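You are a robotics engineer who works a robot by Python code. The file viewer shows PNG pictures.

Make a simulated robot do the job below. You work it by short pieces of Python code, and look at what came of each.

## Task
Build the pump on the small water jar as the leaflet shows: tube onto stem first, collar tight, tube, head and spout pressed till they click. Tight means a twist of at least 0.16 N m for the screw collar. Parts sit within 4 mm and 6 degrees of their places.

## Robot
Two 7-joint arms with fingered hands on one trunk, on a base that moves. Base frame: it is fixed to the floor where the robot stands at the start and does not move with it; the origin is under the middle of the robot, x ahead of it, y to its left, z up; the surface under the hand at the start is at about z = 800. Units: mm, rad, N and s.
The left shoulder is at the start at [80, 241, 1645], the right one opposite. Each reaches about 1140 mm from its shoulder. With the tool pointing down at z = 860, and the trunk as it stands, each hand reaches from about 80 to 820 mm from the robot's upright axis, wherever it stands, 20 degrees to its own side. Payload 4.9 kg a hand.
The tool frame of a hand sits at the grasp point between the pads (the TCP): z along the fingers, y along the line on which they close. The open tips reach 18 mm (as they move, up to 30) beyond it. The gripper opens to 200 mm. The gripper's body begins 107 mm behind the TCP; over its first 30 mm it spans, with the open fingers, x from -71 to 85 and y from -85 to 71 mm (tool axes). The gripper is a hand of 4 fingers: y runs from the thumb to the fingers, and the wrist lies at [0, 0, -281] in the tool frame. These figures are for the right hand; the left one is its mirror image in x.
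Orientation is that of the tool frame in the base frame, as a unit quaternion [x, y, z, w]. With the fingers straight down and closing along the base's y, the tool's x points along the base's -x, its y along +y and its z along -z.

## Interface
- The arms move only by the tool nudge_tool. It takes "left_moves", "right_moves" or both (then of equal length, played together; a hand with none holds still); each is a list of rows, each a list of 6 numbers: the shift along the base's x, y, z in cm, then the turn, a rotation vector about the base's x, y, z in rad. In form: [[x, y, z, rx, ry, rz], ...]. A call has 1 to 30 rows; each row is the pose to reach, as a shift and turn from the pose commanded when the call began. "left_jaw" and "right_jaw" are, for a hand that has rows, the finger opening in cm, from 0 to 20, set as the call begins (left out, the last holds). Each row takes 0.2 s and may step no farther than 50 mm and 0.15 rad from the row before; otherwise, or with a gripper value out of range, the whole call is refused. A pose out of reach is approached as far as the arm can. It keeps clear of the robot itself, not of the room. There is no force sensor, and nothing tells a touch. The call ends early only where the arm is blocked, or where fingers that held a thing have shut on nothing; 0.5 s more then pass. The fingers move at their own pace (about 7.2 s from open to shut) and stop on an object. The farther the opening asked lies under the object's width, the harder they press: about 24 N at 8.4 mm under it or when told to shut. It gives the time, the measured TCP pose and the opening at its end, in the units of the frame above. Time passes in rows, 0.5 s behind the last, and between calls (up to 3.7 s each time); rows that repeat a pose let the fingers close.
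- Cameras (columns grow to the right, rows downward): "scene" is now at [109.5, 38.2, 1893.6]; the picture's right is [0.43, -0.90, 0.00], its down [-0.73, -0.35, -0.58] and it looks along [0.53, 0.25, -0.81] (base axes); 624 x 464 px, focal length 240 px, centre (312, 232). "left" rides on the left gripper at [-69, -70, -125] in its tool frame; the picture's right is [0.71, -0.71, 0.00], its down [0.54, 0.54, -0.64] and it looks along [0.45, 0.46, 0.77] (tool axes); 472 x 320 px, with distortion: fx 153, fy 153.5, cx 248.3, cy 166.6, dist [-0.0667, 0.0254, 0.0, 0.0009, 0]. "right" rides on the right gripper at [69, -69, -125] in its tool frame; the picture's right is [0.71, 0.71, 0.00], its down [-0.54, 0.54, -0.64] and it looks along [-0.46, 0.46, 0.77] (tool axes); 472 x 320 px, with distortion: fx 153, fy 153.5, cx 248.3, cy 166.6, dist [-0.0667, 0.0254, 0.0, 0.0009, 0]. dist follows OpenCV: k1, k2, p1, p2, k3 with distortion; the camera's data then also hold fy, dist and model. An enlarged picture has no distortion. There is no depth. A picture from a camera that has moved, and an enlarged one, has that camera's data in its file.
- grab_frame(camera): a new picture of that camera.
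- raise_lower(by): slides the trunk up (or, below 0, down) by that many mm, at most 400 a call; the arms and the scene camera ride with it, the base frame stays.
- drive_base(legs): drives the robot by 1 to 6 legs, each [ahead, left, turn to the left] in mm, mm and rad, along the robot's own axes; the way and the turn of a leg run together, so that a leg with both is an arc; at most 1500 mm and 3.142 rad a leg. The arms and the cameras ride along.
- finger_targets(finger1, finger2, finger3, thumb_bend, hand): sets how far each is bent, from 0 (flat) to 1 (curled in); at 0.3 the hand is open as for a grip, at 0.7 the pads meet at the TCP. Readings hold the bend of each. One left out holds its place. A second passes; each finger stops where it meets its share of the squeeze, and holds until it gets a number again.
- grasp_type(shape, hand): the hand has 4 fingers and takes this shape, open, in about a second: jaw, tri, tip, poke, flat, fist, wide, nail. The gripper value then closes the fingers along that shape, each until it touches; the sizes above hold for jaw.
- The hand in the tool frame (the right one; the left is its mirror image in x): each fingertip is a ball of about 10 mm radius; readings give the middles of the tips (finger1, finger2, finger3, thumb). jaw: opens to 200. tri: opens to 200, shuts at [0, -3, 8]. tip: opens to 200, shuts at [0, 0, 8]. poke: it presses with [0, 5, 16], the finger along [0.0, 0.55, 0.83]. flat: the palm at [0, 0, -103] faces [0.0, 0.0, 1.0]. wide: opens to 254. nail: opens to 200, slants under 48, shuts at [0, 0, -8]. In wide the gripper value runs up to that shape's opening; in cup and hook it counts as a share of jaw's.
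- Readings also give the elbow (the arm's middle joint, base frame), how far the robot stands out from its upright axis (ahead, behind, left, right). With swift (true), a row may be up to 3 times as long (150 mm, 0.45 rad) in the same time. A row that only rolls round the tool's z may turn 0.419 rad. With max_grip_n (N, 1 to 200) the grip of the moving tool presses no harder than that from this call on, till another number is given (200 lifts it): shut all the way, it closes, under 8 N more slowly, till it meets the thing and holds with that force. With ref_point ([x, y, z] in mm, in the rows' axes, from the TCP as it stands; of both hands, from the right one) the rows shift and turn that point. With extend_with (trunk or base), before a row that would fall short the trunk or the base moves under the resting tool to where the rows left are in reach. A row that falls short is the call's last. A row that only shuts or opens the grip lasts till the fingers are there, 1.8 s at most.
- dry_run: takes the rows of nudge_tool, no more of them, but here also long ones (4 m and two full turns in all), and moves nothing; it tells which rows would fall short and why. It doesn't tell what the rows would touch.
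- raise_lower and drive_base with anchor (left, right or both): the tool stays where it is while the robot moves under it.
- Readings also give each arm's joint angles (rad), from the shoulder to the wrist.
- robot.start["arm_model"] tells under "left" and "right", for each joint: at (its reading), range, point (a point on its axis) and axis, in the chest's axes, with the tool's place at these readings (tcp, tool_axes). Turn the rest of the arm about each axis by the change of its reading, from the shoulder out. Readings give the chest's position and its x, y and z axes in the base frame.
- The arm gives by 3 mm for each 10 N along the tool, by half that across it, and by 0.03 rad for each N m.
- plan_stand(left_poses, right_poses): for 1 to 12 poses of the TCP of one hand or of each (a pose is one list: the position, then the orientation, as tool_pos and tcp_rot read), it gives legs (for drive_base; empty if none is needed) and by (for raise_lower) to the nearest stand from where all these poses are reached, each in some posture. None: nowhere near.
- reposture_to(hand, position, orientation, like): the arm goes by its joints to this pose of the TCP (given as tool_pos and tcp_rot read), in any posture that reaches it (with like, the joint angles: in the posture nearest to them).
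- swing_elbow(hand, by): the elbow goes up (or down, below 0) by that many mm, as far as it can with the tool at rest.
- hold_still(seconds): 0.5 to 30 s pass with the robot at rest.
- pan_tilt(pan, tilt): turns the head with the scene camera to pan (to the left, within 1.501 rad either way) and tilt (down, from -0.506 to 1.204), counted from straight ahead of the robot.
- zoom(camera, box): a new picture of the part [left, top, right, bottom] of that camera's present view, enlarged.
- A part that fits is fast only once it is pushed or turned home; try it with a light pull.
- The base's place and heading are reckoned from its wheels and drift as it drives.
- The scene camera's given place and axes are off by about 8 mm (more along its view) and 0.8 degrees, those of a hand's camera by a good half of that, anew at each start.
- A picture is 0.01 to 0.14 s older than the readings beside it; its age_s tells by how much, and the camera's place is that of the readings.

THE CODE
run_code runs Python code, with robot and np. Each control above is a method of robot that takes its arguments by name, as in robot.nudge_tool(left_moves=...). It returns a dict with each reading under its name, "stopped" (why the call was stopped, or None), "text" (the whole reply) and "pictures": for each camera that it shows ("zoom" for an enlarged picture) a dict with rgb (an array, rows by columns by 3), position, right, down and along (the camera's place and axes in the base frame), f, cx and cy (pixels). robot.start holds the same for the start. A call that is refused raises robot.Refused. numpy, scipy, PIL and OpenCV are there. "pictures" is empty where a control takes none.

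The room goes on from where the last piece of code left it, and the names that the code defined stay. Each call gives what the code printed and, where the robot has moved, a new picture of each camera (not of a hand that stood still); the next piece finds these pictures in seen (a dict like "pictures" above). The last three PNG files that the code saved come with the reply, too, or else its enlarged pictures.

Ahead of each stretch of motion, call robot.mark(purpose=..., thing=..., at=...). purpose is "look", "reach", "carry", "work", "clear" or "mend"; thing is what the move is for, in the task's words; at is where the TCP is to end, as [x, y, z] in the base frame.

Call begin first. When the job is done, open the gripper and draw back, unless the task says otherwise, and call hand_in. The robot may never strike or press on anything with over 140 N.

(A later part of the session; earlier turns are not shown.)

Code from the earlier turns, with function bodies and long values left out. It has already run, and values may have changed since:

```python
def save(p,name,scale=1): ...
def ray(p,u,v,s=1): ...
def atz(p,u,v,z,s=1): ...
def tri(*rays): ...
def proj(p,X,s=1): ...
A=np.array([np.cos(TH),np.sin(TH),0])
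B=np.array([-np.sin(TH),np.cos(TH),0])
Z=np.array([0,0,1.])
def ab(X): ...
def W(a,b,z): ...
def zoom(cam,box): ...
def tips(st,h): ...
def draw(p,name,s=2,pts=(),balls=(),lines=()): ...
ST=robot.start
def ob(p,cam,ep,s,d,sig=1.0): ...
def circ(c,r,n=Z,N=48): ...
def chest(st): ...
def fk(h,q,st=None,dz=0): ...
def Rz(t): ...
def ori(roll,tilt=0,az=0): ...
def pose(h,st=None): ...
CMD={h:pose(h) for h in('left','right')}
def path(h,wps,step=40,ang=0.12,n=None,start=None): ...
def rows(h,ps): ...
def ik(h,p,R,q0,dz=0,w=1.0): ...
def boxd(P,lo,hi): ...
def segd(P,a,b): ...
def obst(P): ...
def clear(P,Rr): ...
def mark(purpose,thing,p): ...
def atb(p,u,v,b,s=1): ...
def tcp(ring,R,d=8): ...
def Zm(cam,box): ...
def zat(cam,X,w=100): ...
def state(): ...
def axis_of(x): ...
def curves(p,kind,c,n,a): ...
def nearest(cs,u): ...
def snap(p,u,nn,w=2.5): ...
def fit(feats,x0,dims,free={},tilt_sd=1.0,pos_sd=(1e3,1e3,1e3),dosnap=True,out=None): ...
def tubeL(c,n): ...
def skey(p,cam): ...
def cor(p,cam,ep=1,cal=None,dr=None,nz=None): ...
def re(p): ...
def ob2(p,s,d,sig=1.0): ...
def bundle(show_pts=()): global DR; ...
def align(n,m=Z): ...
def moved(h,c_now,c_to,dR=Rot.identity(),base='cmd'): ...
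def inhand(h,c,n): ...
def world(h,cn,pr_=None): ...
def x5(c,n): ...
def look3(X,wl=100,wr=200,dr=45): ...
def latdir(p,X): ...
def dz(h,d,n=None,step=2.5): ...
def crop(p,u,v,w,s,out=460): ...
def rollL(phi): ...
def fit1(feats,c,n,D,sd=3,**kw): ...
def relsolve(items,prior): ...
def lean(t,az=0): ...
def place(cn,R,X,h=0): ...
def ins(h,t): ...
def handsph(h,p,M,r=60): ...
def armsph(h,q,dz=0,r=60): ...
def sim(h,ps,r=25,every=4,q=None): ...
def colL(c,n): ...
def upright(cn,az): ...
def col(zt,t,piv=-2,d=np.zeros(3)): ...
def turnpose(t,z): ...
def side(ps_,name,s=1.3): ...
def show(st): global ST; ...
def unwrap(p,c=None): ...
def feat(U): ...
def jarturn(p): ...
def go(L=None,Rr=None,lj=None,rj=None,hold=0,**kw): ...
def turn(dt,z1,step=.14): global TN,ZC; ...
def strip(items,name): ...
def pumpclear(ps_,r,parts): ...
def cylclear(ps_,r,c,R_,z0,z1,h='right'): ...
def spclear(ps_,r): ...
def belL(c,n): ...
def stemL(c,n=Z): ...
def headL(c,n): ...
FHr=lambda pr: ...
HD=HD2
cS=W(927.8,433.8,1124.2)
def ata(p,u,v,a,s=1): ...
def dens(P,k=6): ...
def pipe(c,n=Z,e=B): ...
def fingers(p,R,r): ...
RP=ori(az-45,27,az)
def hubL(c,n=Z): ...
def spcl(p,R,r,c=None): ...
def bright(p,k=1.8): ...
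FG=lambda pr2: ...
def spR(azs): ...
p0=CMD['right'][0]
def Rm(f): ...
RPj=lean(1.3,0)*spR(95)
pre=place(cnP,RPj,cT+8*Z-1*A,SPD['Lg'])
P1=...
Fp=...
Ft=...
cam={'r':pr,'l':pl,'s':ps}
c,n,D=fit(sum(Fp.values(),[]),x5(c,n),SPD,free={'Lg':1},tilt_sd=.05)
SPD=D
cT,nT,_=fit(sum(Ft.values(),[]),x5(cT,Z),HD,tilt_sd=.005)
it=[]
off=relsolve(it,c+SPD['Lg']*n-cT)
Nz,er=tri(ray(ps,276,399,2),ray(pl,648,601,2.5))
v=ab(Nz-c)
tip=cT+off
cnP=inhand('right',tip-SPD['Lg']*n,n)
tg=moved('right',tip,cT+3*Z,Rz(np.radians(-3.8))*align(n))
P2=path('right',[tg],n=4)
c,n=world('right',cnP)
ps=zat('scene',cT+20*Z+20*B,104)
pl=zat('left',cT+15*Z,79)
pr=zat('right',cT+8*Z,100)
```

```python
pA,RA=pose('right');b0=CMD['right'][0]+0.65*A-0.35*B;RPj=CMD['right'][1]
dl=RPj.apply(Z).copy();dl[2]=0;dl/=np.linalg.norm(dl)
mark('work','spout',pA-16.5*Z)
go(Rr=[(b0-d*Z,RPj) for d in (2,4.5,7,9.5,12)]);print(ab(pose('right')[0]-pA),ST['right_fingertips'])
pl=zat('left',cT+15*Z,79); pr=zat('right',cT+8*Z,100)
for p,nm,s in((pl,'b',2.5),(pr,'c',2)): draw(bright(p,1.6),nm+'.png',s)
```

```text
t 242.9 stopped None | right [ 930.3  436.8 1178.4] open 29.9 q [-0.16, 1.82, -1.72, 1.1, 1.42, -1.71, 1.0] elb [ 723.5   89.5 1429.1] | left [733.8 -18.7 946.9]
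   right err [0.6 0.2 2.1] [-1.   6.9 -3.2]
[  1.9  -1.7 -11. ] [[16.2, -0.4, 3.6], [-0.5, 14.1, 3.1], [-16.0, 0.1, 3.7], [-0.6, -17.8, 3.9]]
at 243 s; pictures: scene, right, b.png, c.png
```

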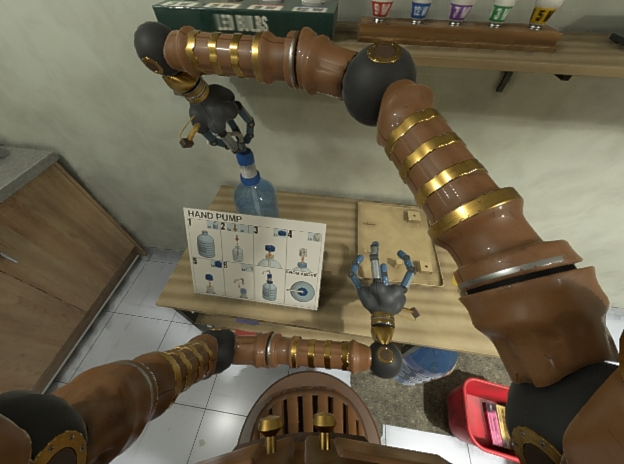

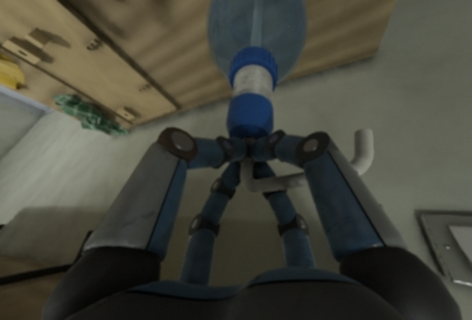

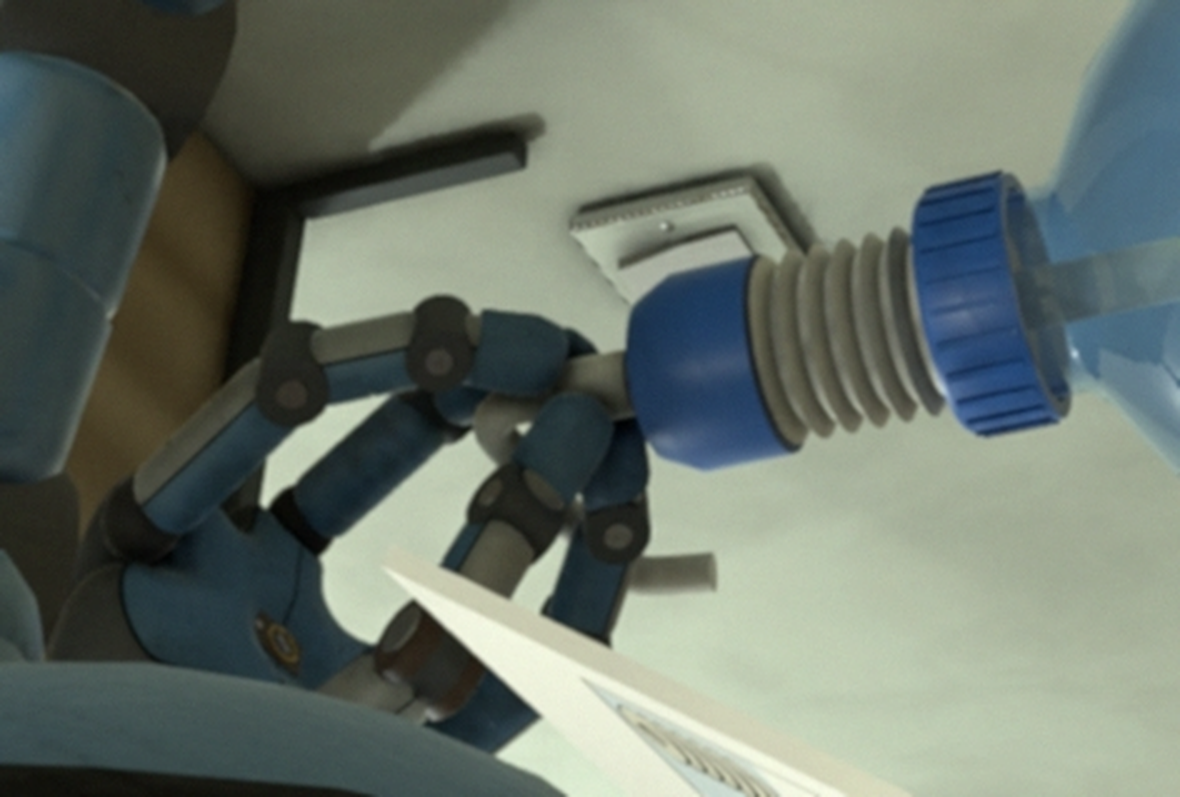

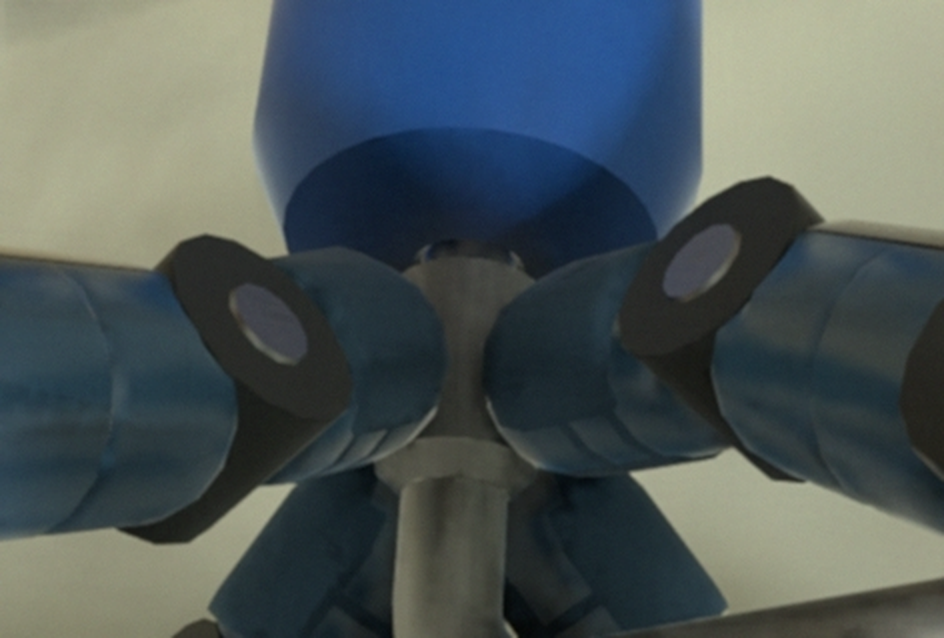

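```python
def pp(d): return (b0-d*Z+max(0,d-15.5)*.2*dl,RPj)
go(Rr=[pp(d) for d in (14.5,17,19,21,23)]);print(ab(pose('right')[0]-pA),ST['right_fingertips'])
pl=zat('left',cT+15*Z,79); pr=zat('right',cT+8*Z,100)
for p,nm,s in((pl,'b',2.5),(pr,'c',2)): draw(bright(p,1.6),nm+'.png',s)
```

```text
t 244.1 stopped None | right [ 928.8  436.8 1173.2] open 29.9 q [-0.17, 1.82, -1.74, 1.1, 1.42, -1.7, 1.0] elb [ 720.8   91.5 1424.9] | left [733.3 -19.  947. ]
   right err [-2.3  1.   7.9] [-2.4  2.6 -1.2]
[  0.4  -1.7 -16.2] [[14.9, -0.3, 3.6], [-0.5, 14.1, 3.1], [-16.0, 0.1, 3.7], [0.0, -17.4, 4.3]]
at 244 s; pictures: scene, right, b.png, c.png
```

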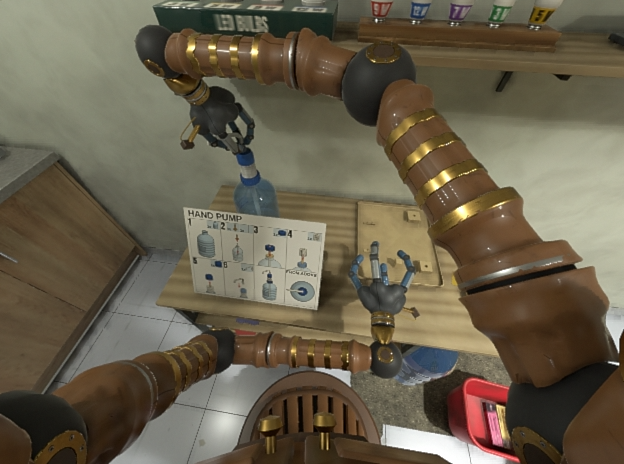

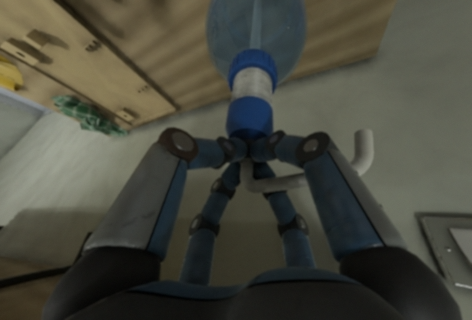

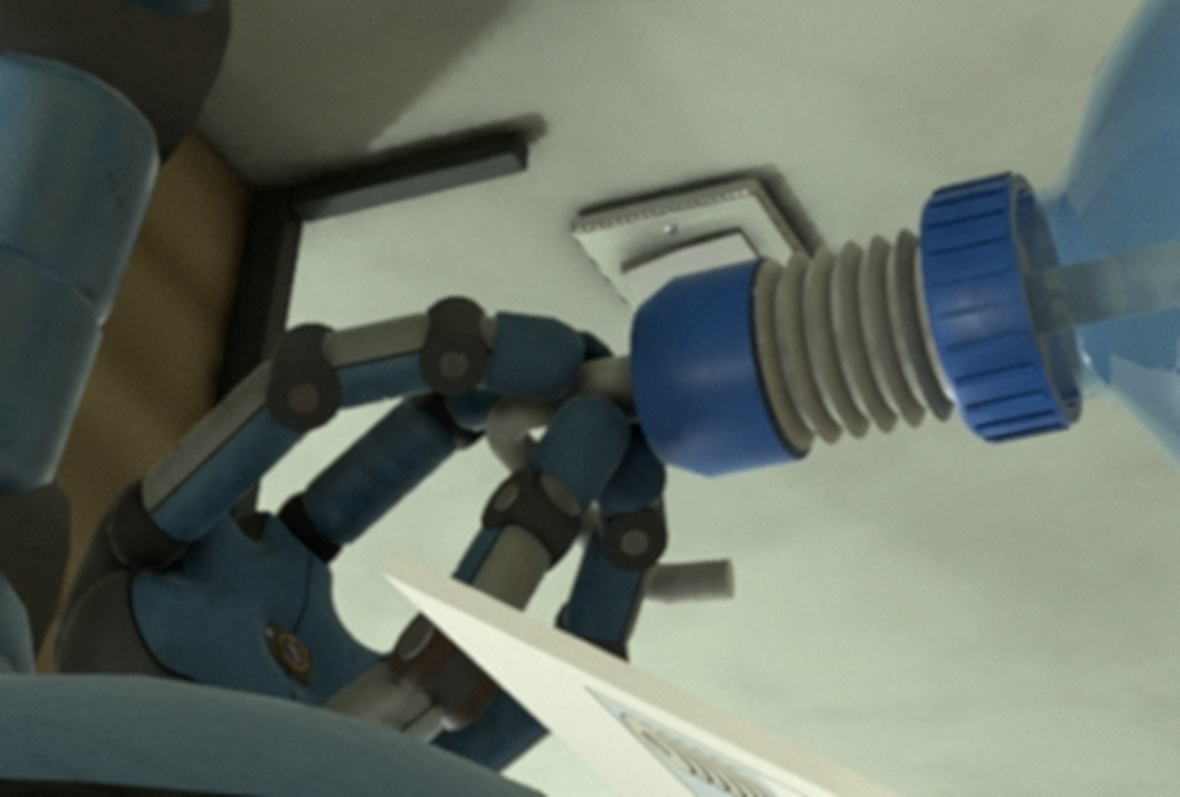

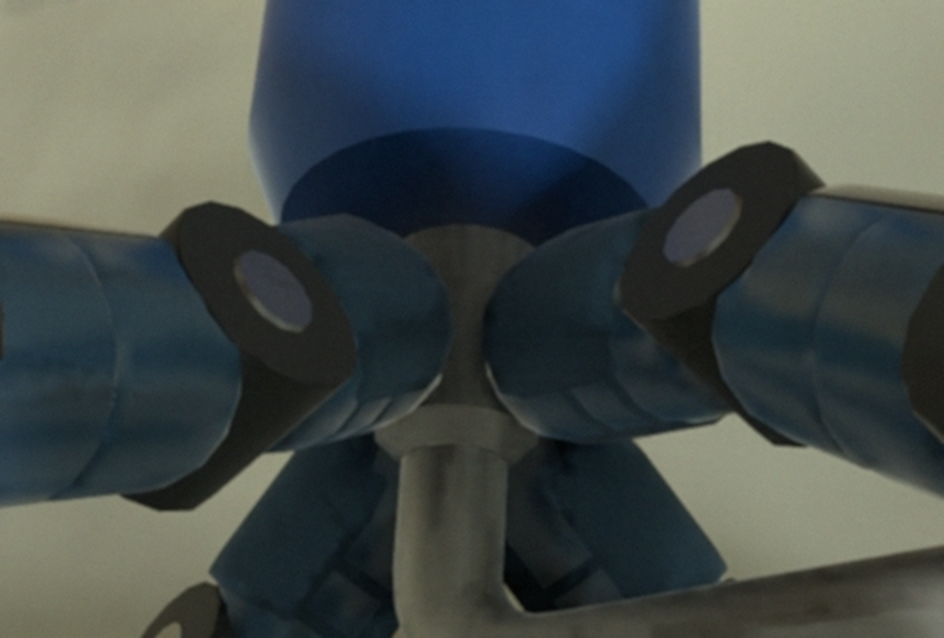

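```python
pl0,pr0=pl,pr
go(Rr=[pp(d) for d in (25,27,29)]);print(ab(pose('right')[0]-pA),ST['right_fingertips'])
pl1=zat('left',cT-20*Z,79); pr1=zat('right',cT+8*Z,100)
go(Rr=[pp(d) for d in (25,21,17,14.5,12.5,11.3)]);print(ab(pose('right')[0]-pA),ST['right_fingertips'])
pl2=zat('left',cT-20*Z,79); pr2=zat('right',cT+11*Z,100)
draw(bright(pl1,1.5),'a.png',2.5);draw(bright(pl2,1.5),'b.png',2.5);side([bright(pr1),bright(pr2)],'c.png',1.5)
```

```text
t 244.9 stopped None | right [ 929.6  435.5 1172.7] open 30.8 q [-0.16, 1.81, -1.73, 1.1, 1.42, -1.7, 1.0] elb [ 719.4   90.8 1423.3] | left [732.8 -20.4 947. ]
   right err [-2.5  0.2 13.4] [ 3.6 -2.2  0.6]
[  1.2  -3.  -16.7] [[15.8, -0.2, 2.6], [0.1, 13.9, 2.2], [-16.4, 1.1, 4.2], [0.4, -16.4, 3.6]]
t 246.6 stopped None | right [ 930.3  437.5 1177.6] open 29.2 q [-0.16, 1.82, -1.72, 1.1, 1.42, -1.71, 1.0] elb [ 721.6   90.3 1428. ] | left [734.6 -20.3 947.4]
   right err [0.5 1.  0.6] [ 0.3  2.9 -0.7]
[  1.8  -1.  -11.8] [[16.9, -1.3, 4.4], [1.0, 14.1, 3.6], [-15.0, 0.2, 3.7], [0.4, -17.2, 3.8]]
at 247 s; pictures: scene, right, a.png, b.png, c.png
```

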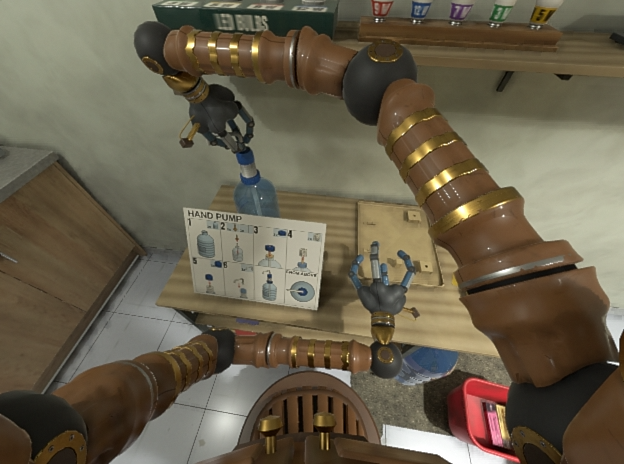

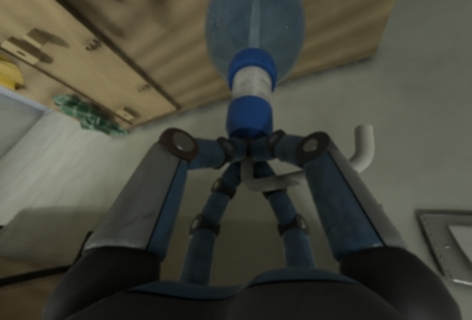

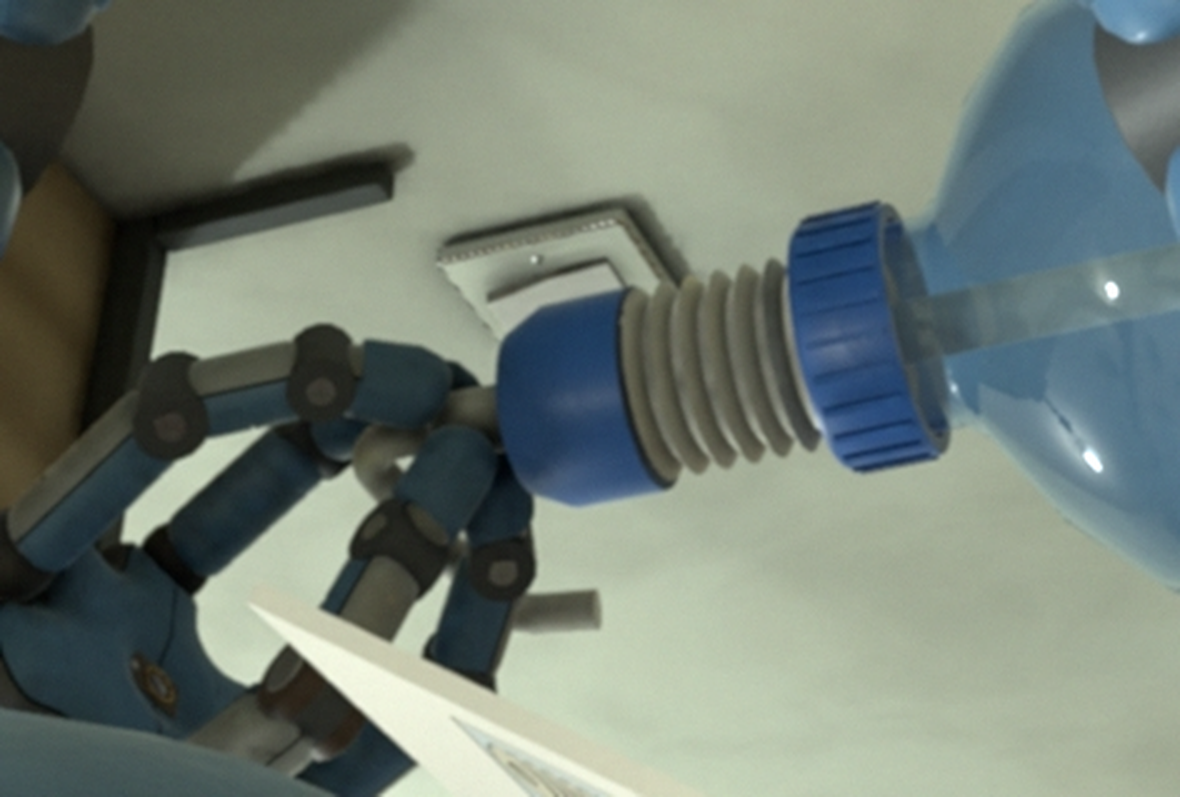

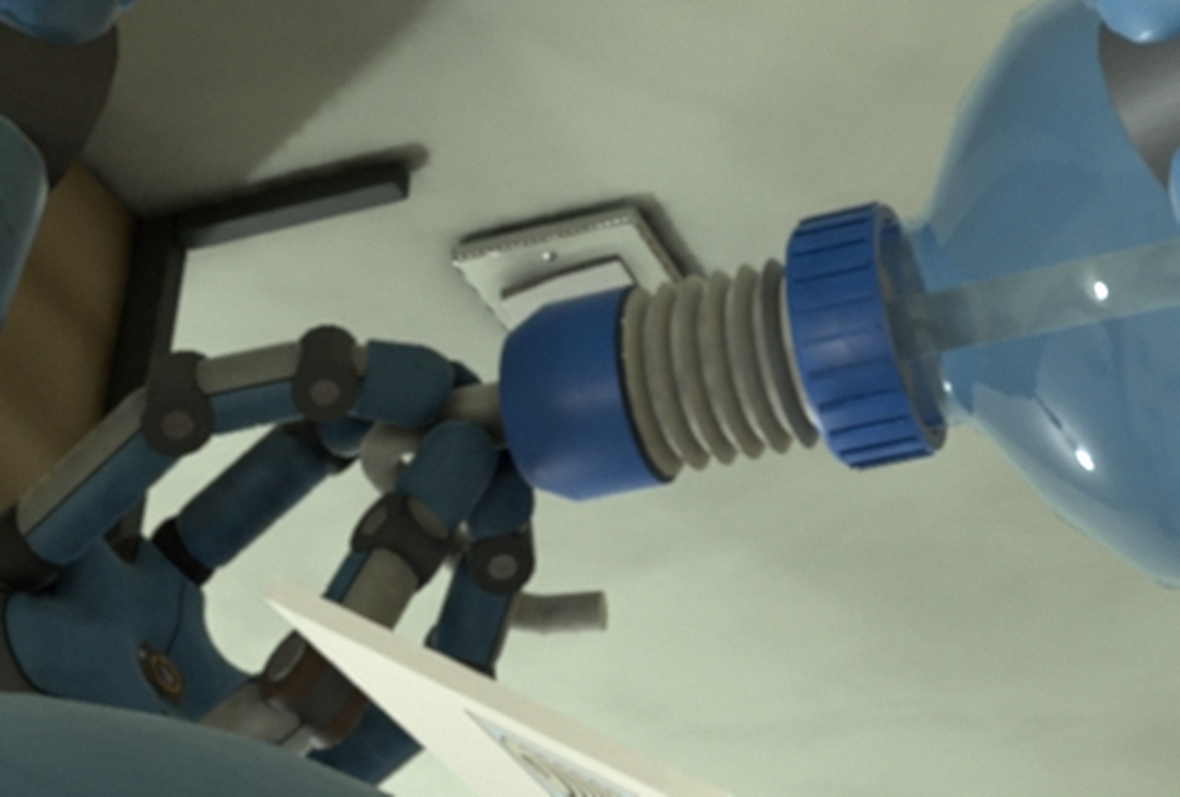

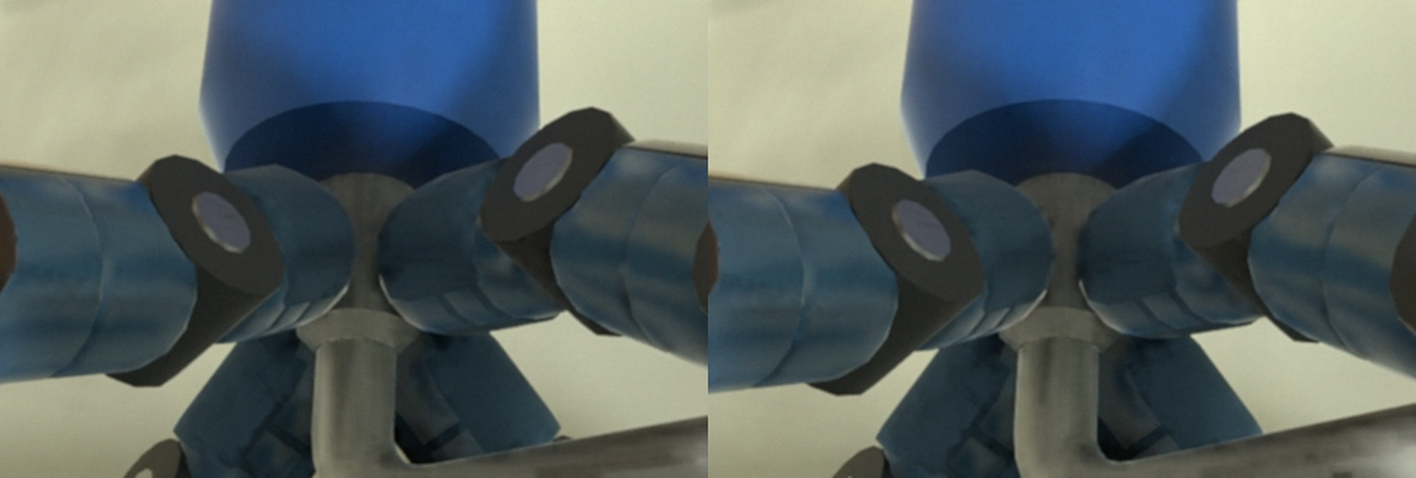

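```python
go(Rr=[(b0-d*Z,RPj) for d in (13.5,16,17.8)]);print(ab(pose('right')[0]-pA),ST['right_fingertips'])
c,n=world('right',cnP);cJ=np.r_[c[:2],1148.5];eJ=W(np.cos(np.radians(96)),np.sin(np.radians(96)),0)
def spcl2(p,R,r):
    rr=dens(np.array([[14],[13],[14],[12],[10.5]]))[:,0];pi_=pipe(cJ,Z,eJ)
    S=np.r_[pi_,[cJ+z*Z for z in range(0,23,3)],circ(cJ-4*Z,21),circ(cJ-15*Z,26)];sr=np.r_[[5.8]*len(pi_),[9]*8,[1]*96]
    return [int((np.linalg.norm(f[:,None]-S[None],axis=2)-rr[:,None]-sr[None]).min()) for f in fingers(p,R,r)]
p0=pose('right')[0]
for r,up in ((19,0),(25,0),(30,3),(36,5),(43,6),(50,6)): print(r,up,spcl2(p0+up*Z,RPj,r))
for r in (43,50):
  for azx in (150,170,190,210,225,240,255,270,285):
    dv=W(np.cos(np.radians(azx)),np.sin(np.radians(azx)),0)
    print(r,azx,[min(spcl2(p0+8*Z+s*dv,RPj,r)) for s in range(0,100,10)],min(clear(*handsph('right',p0+8*Z+s*dv,RPj.as_matrix(),r))['shelf'] for s in range(0,100,10)))
pl=zat('left',cS-60*Z,120);ps=zat('scene',cS-60*Z,104)
Ls=[[cJ+60*Z,cJ-340*Z],pipe(cJ,Z,eJ)]
draw(pl,'a.png',2.5,lines=Ls);draw(ps,'b.png',2,lines=Ls)
```

```text
t 248.5 stopped None | right [ 930.2  435.9 1174.4] open 29.2 q [-0.16, 1.81, -1.72, 1.1, 1.41, -1.71, 1.0] elb [ 721.1   87.9 1423.9] | left [734.4 -20.5 947.1]
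   right err [ 0.5 -0.7  3.9] [-1.2  4.2 -1.1]
[  1.8  -2.6 -15. ] [[15.2, -0.1, 3.9], [-0.4, 14.8, 2.7], [-16.1, -0.3, 4.2], [0.4, -17.2, 3.8]]
19 0 [0, 0, -2, -2]
25 0 [2, 6, 3, 2]
30 3 [5, 12, 9, 6]
36 5 [8, 18, 16, 9]
43 6 [9, 25, 22, 13]
50 6 [10, 30, 29, 17]
43 150 [8, 15, 8, 0, -7, -14, -10, -2, 5, 12] 25
43 170 [8, 15, 5, -3, -13, -11, -2, 6, 15, 25] 25
43 190 [8, 14, 5, -4, -13, -10, 0, 8, 18, 27] 25
43 210 [8, 13, 6, -3, -13, -11, -3, 5, 14, 24] 25
43 225 [8, 11, 8, 0, -3, -2, 1, 9, 17, 26] 25
43 240 [8, 9, 7, 7, 6, 8, 13, 19, 26, 34] 25
43 255 [8, 8, 5, 3, 4, 5, 8, 14, 22, 30] 25
43 270 [8, 7, 3, -3, -6, -2, 2, 7, 14, 20] 25
43 285 [8, 7, 2, -7, -16, -14, -11, -6, 0, 5] 4
50 150 [10, 17, 14, 6, -1, -9, -15, -7, 0, 8] 25
50 170 [10, 18, 11, 1, -7, -14, -7, 2, 11, 20] 25
50 190 [10, 19, 10, 0, -9, -15, -5, 4, 13, 23] 25
50 210 [10, 17, 12, 2, -6, -13, -7, 1, 10, 19] 25
50 225 [10, 15, 14, 6, 0, -1, 1, 6, 14, 23] 25
50 240 [10, 13, 9, 8, 9, 10, 13, 18, 25, 32] 25
50 255 [10, 11, 6, 3, 2, 3, 6, 11, 18, 26] 25
50 270 [10, 10, 4, 1, -3, -3, 1, 3, 9, 16] 25
50 285 [10, 8, 3, -1, -11, -15, -12, -9, -3, 3] 4
at 248 s; pictures: scene, a.png, b.png
```

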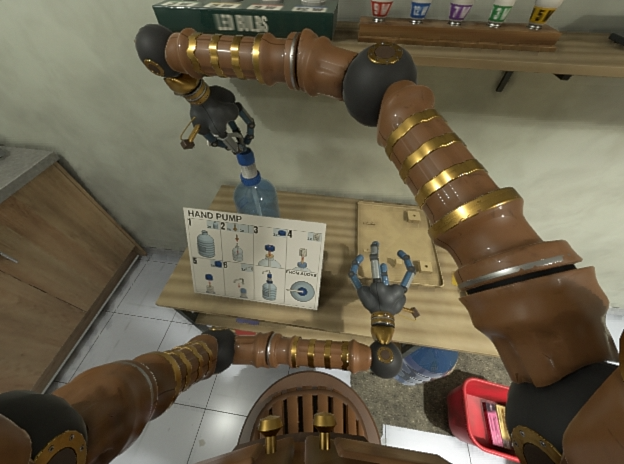

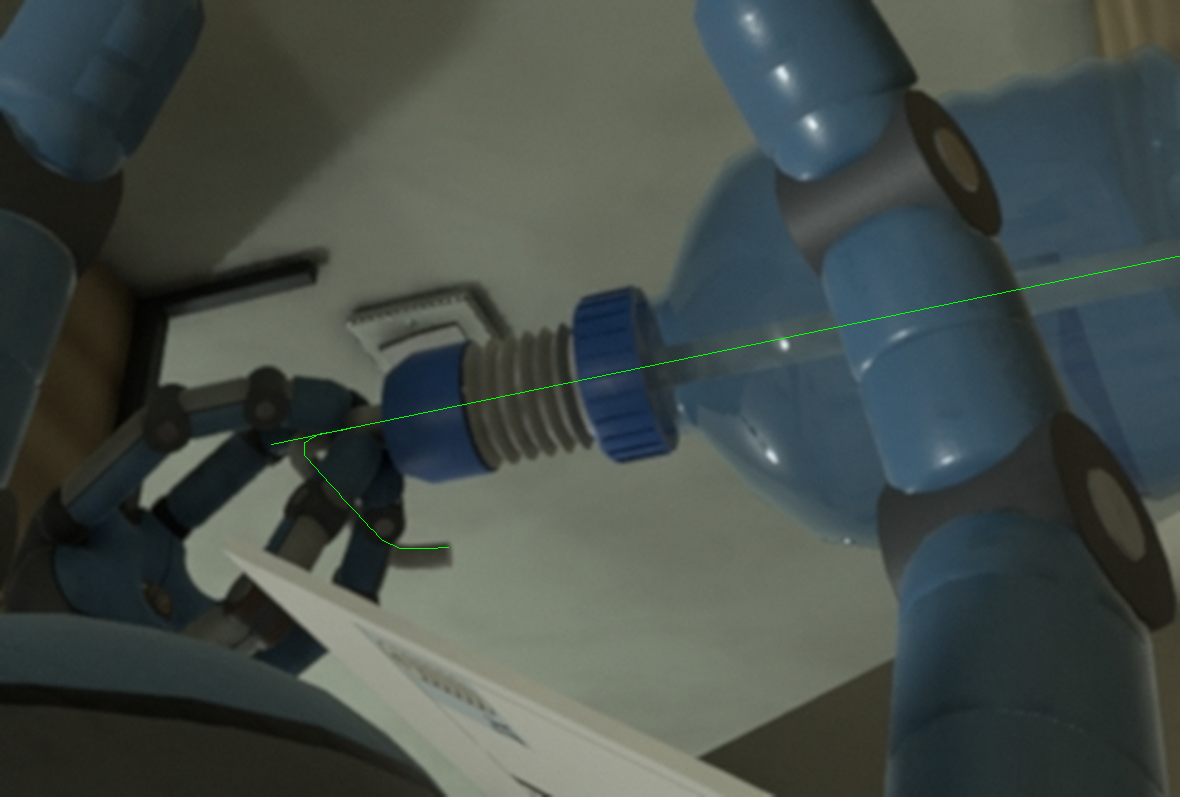

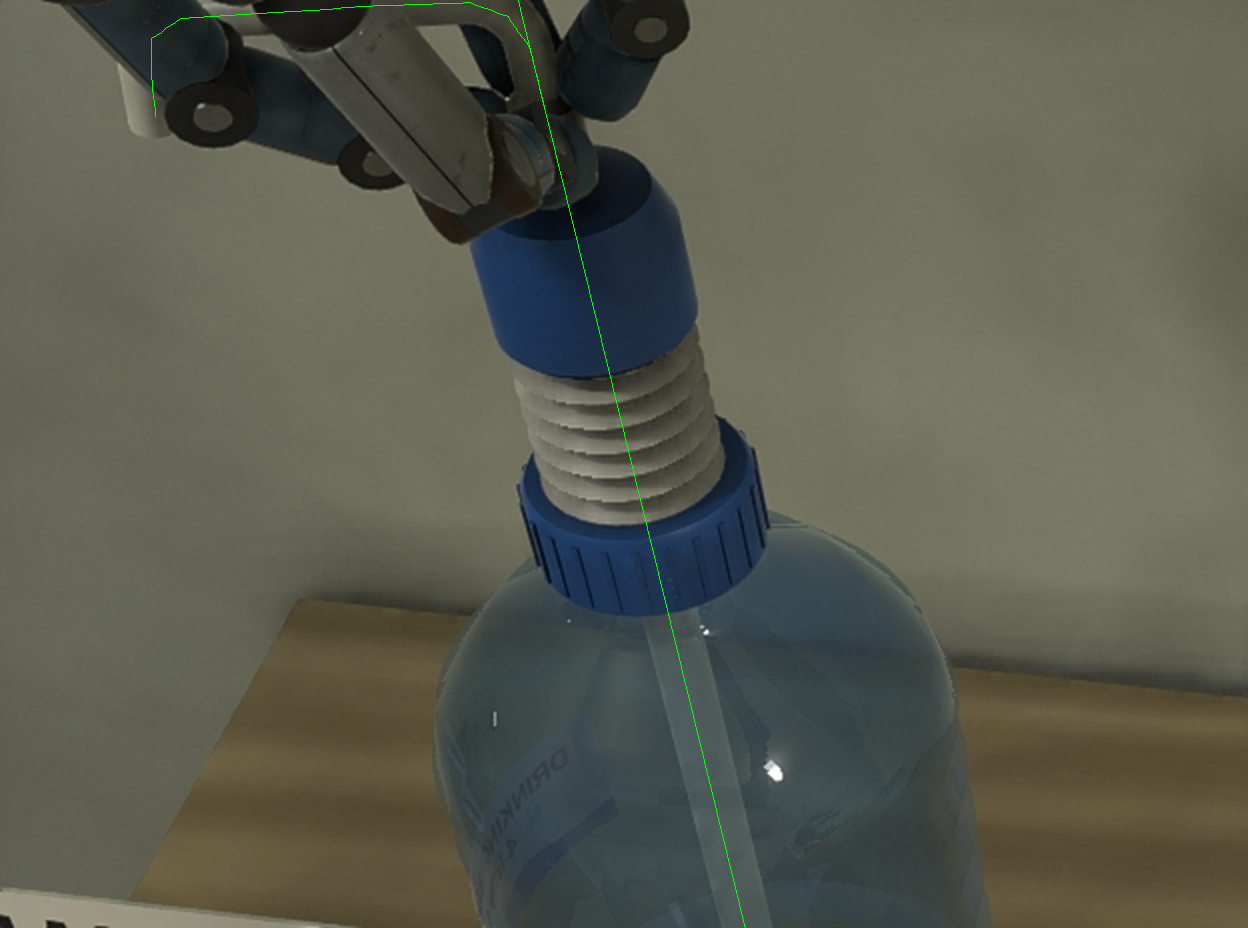

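```python
eJ=W(np.cos(np.radians(98)),np.sin(np.radians(98)),0)
from scipy.optimize import minimize
def wp(x): return [p0+W(-5,0,5),p0+W(*x[:3]),p0+W(*x[3:6]),p0+W(-75,-110,x[6])]
def ev(x,r=50):
    Q=dens(np.array(wp(x)),5);return np.array([[min(spcl2(q_,RPj,r)),clear(*handsph('right',q_,RPj.as_matrix(),r))['shelf']] for q_ in Q])
best=None;rng=np.random.default_rng(0);x=np.array([-16,-12,16,-34,-45,26,32.])
def score(x): e_=ev(x);m=np.minimum(e_[:,0],e_[:,1]-5);return -np.log(np.exp(-m/2.).sum())*2
sb=score(x)
for i in range(160):
    y=x+rng.normal(0,3,7);s_=score(y)
    if s_>sb: x,sb=y,s_
xw=x;print(x.round(1),ev(x).T.tolist())
```

```text
[-12.  -21.7  21.  -26.8 -54.9  26.3  26.7] [[13, 14, 15, 15, 16, 16, 15, 15, 17, 20, 24, 31, 39, 49, 61, 73], [30, 30, 29, 28, 27, 24, 25, 25, 26, 26, 27, 33, 39, 46, 53, 60]]
at 248 s; pictures: none, as the robot has not moved
```

```python
pc=CMD['right'][0]+2*Z
pEnd=W(830,170,1170)
mark('clear','spout',pEnd)
go(Rr=[(pc-0.7*Z,RPj)]*4+[(pc+W(-a,0,z),RPj) for a,z in((0,1),(.5,2.5),(1.5,4),(3,5),(4.5,5),(5,5),(5,5))],rj=80)
print(ST['right_fingertips'])
pl=zat('left',cJ-10*Z,100);ps=zat('scene',cJ+20*B,104);pr=zat('right',cJ+20*Z+20*B,260)
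Ls=[pipe(cJ,Z,eJ)]
for p,nm,s in((ps,'a',1.5),(pl,'b',2),(pr,'c',2)): draw(bright(p,1.4),nm+'.png',s,lines=Ls)
```

```text
t 250.8 stopped None | right [ 925.1  436.4 1179.4] open 79.4 q [-0.16, 1.83, -1.74, 1.11, 1.44, -1.71, 1.01] elb [ 719.7   89.4 1431.3] | left [734.6 -20.3 947.2]
   right err [ 0.4 -0.1  1.9] [ 0.3  2.9 -0.7]
[[50.5, 0.1, 7.3], [0.2, 48.5, 7.6], [-49.1, -0.2, 8.1], [0.3, -49.0, 7.7]]
at 251 s; pictures: scene, right, a.png, b.png, c.png
```

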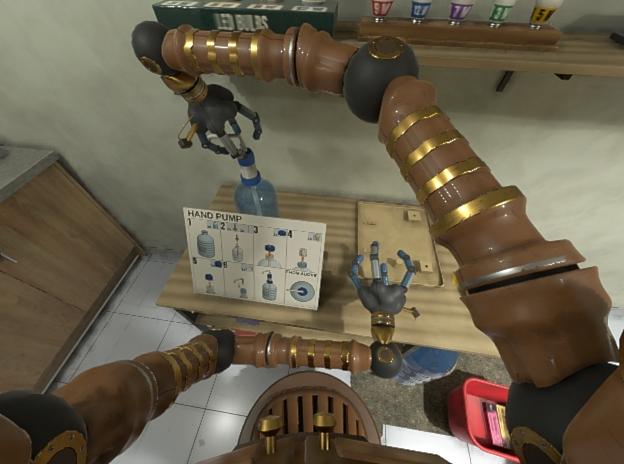

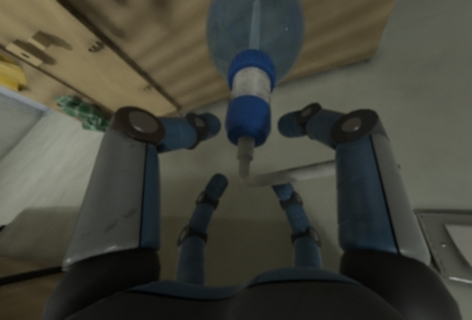

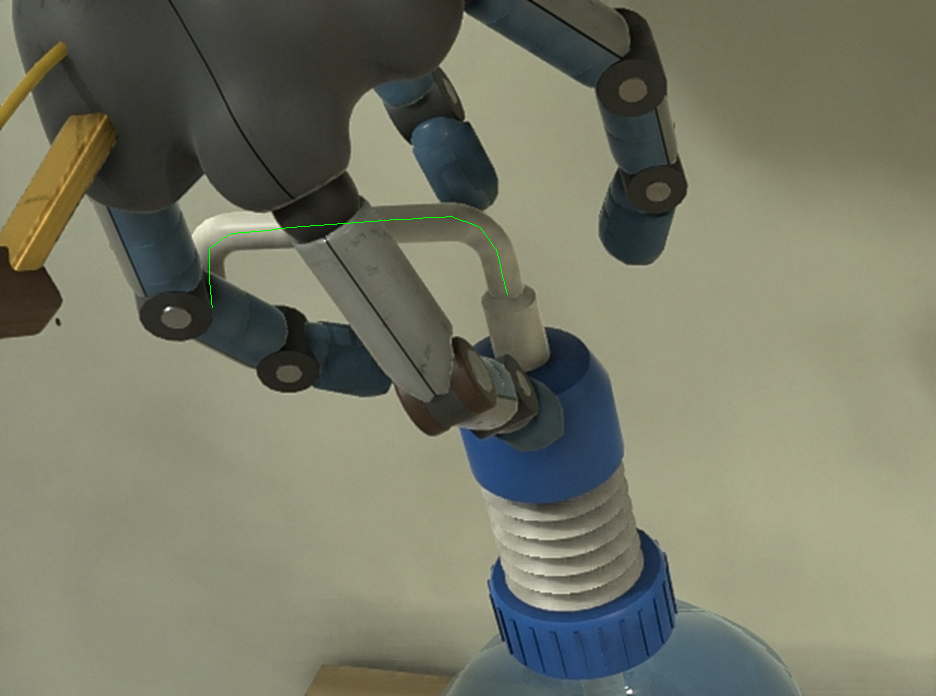

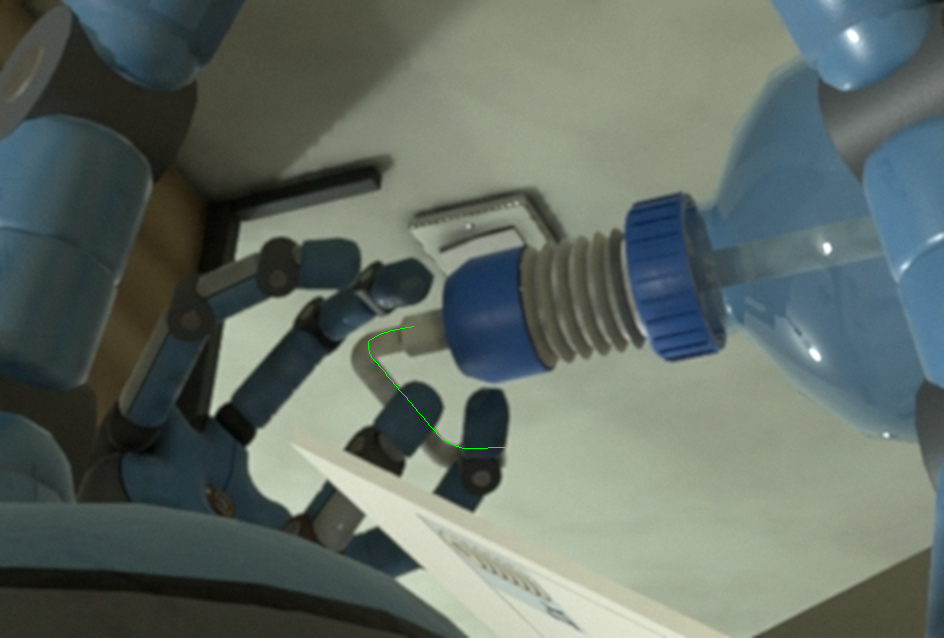

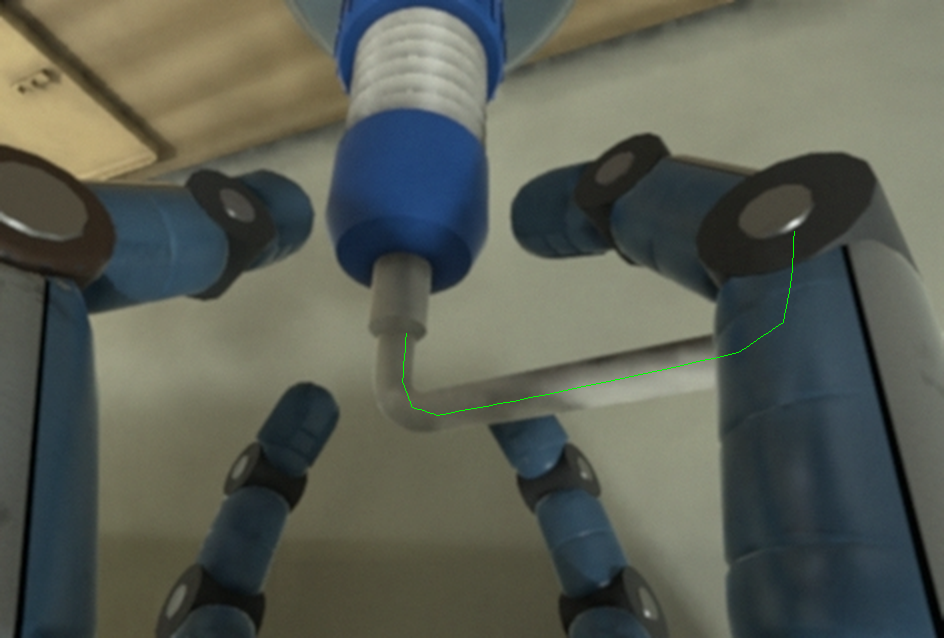

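```python
sh=W(-2.3,-1.3,0);cJ=cJ+sh;o_=pc-p0+sh
Rend=Rz(0.35)*RPj
P1=path('right',[(q_+o_,RPj) for q_ in wp(xw)[1:]],step=15)
P1+=path('right',[(W(835,250,1190),Rz(0.12)*RPj),(pEnd,Rend)],step=30,start=P1[-1])
print([min(spcl2(p+2*Z,R,50)) for p,R in P1]);sim('right',P1,r=50,every=100)
assert min(min(spcl2(p+2*Z,R,50)) for p,R in P1)>=9
go(Rr=P1)
pl=zat('left',cJ-30*Z+20*B,100);ps=zat('scene',cJ+25*B-40*Z,104);pw=zat('scene',W(850,100,900),420)
for p,nm,s in((ps,'a',2),(pl,'b',2.5),(pw,'c',2)): draw(bright(p,1.3),nm+'.png',s)
```

```text
[13, 16, 15, 18, 25, 33, 42, 51, 62, 73, 96, 119, 141, 159, 178, 197]
15 [0.58, 1.9, -1.54, 2.14, 1.42, -1.58, 1.01] shelf 91
min {'shelf': 27, 'wall': 156, 'table': 333, 'leaf': 87, 'jar': 121, 'other': 180, 'ik': 0}
t 255.2 stopped None | right [ 831.2  169.9 1170.3] open 79.4 q [0.58, 1.9, -1.53, 2.15, 1.43, -1.58, 1.02] elb [ 733.5 -220.4 1471.8] | left [732.9 -21.3 946.3]
   right err [ 1.2 -0.1  0.3] [ 1.4  0.1 -4.9]
at 255 s; pictures: scene, right, a.png, b.png, c.png
```

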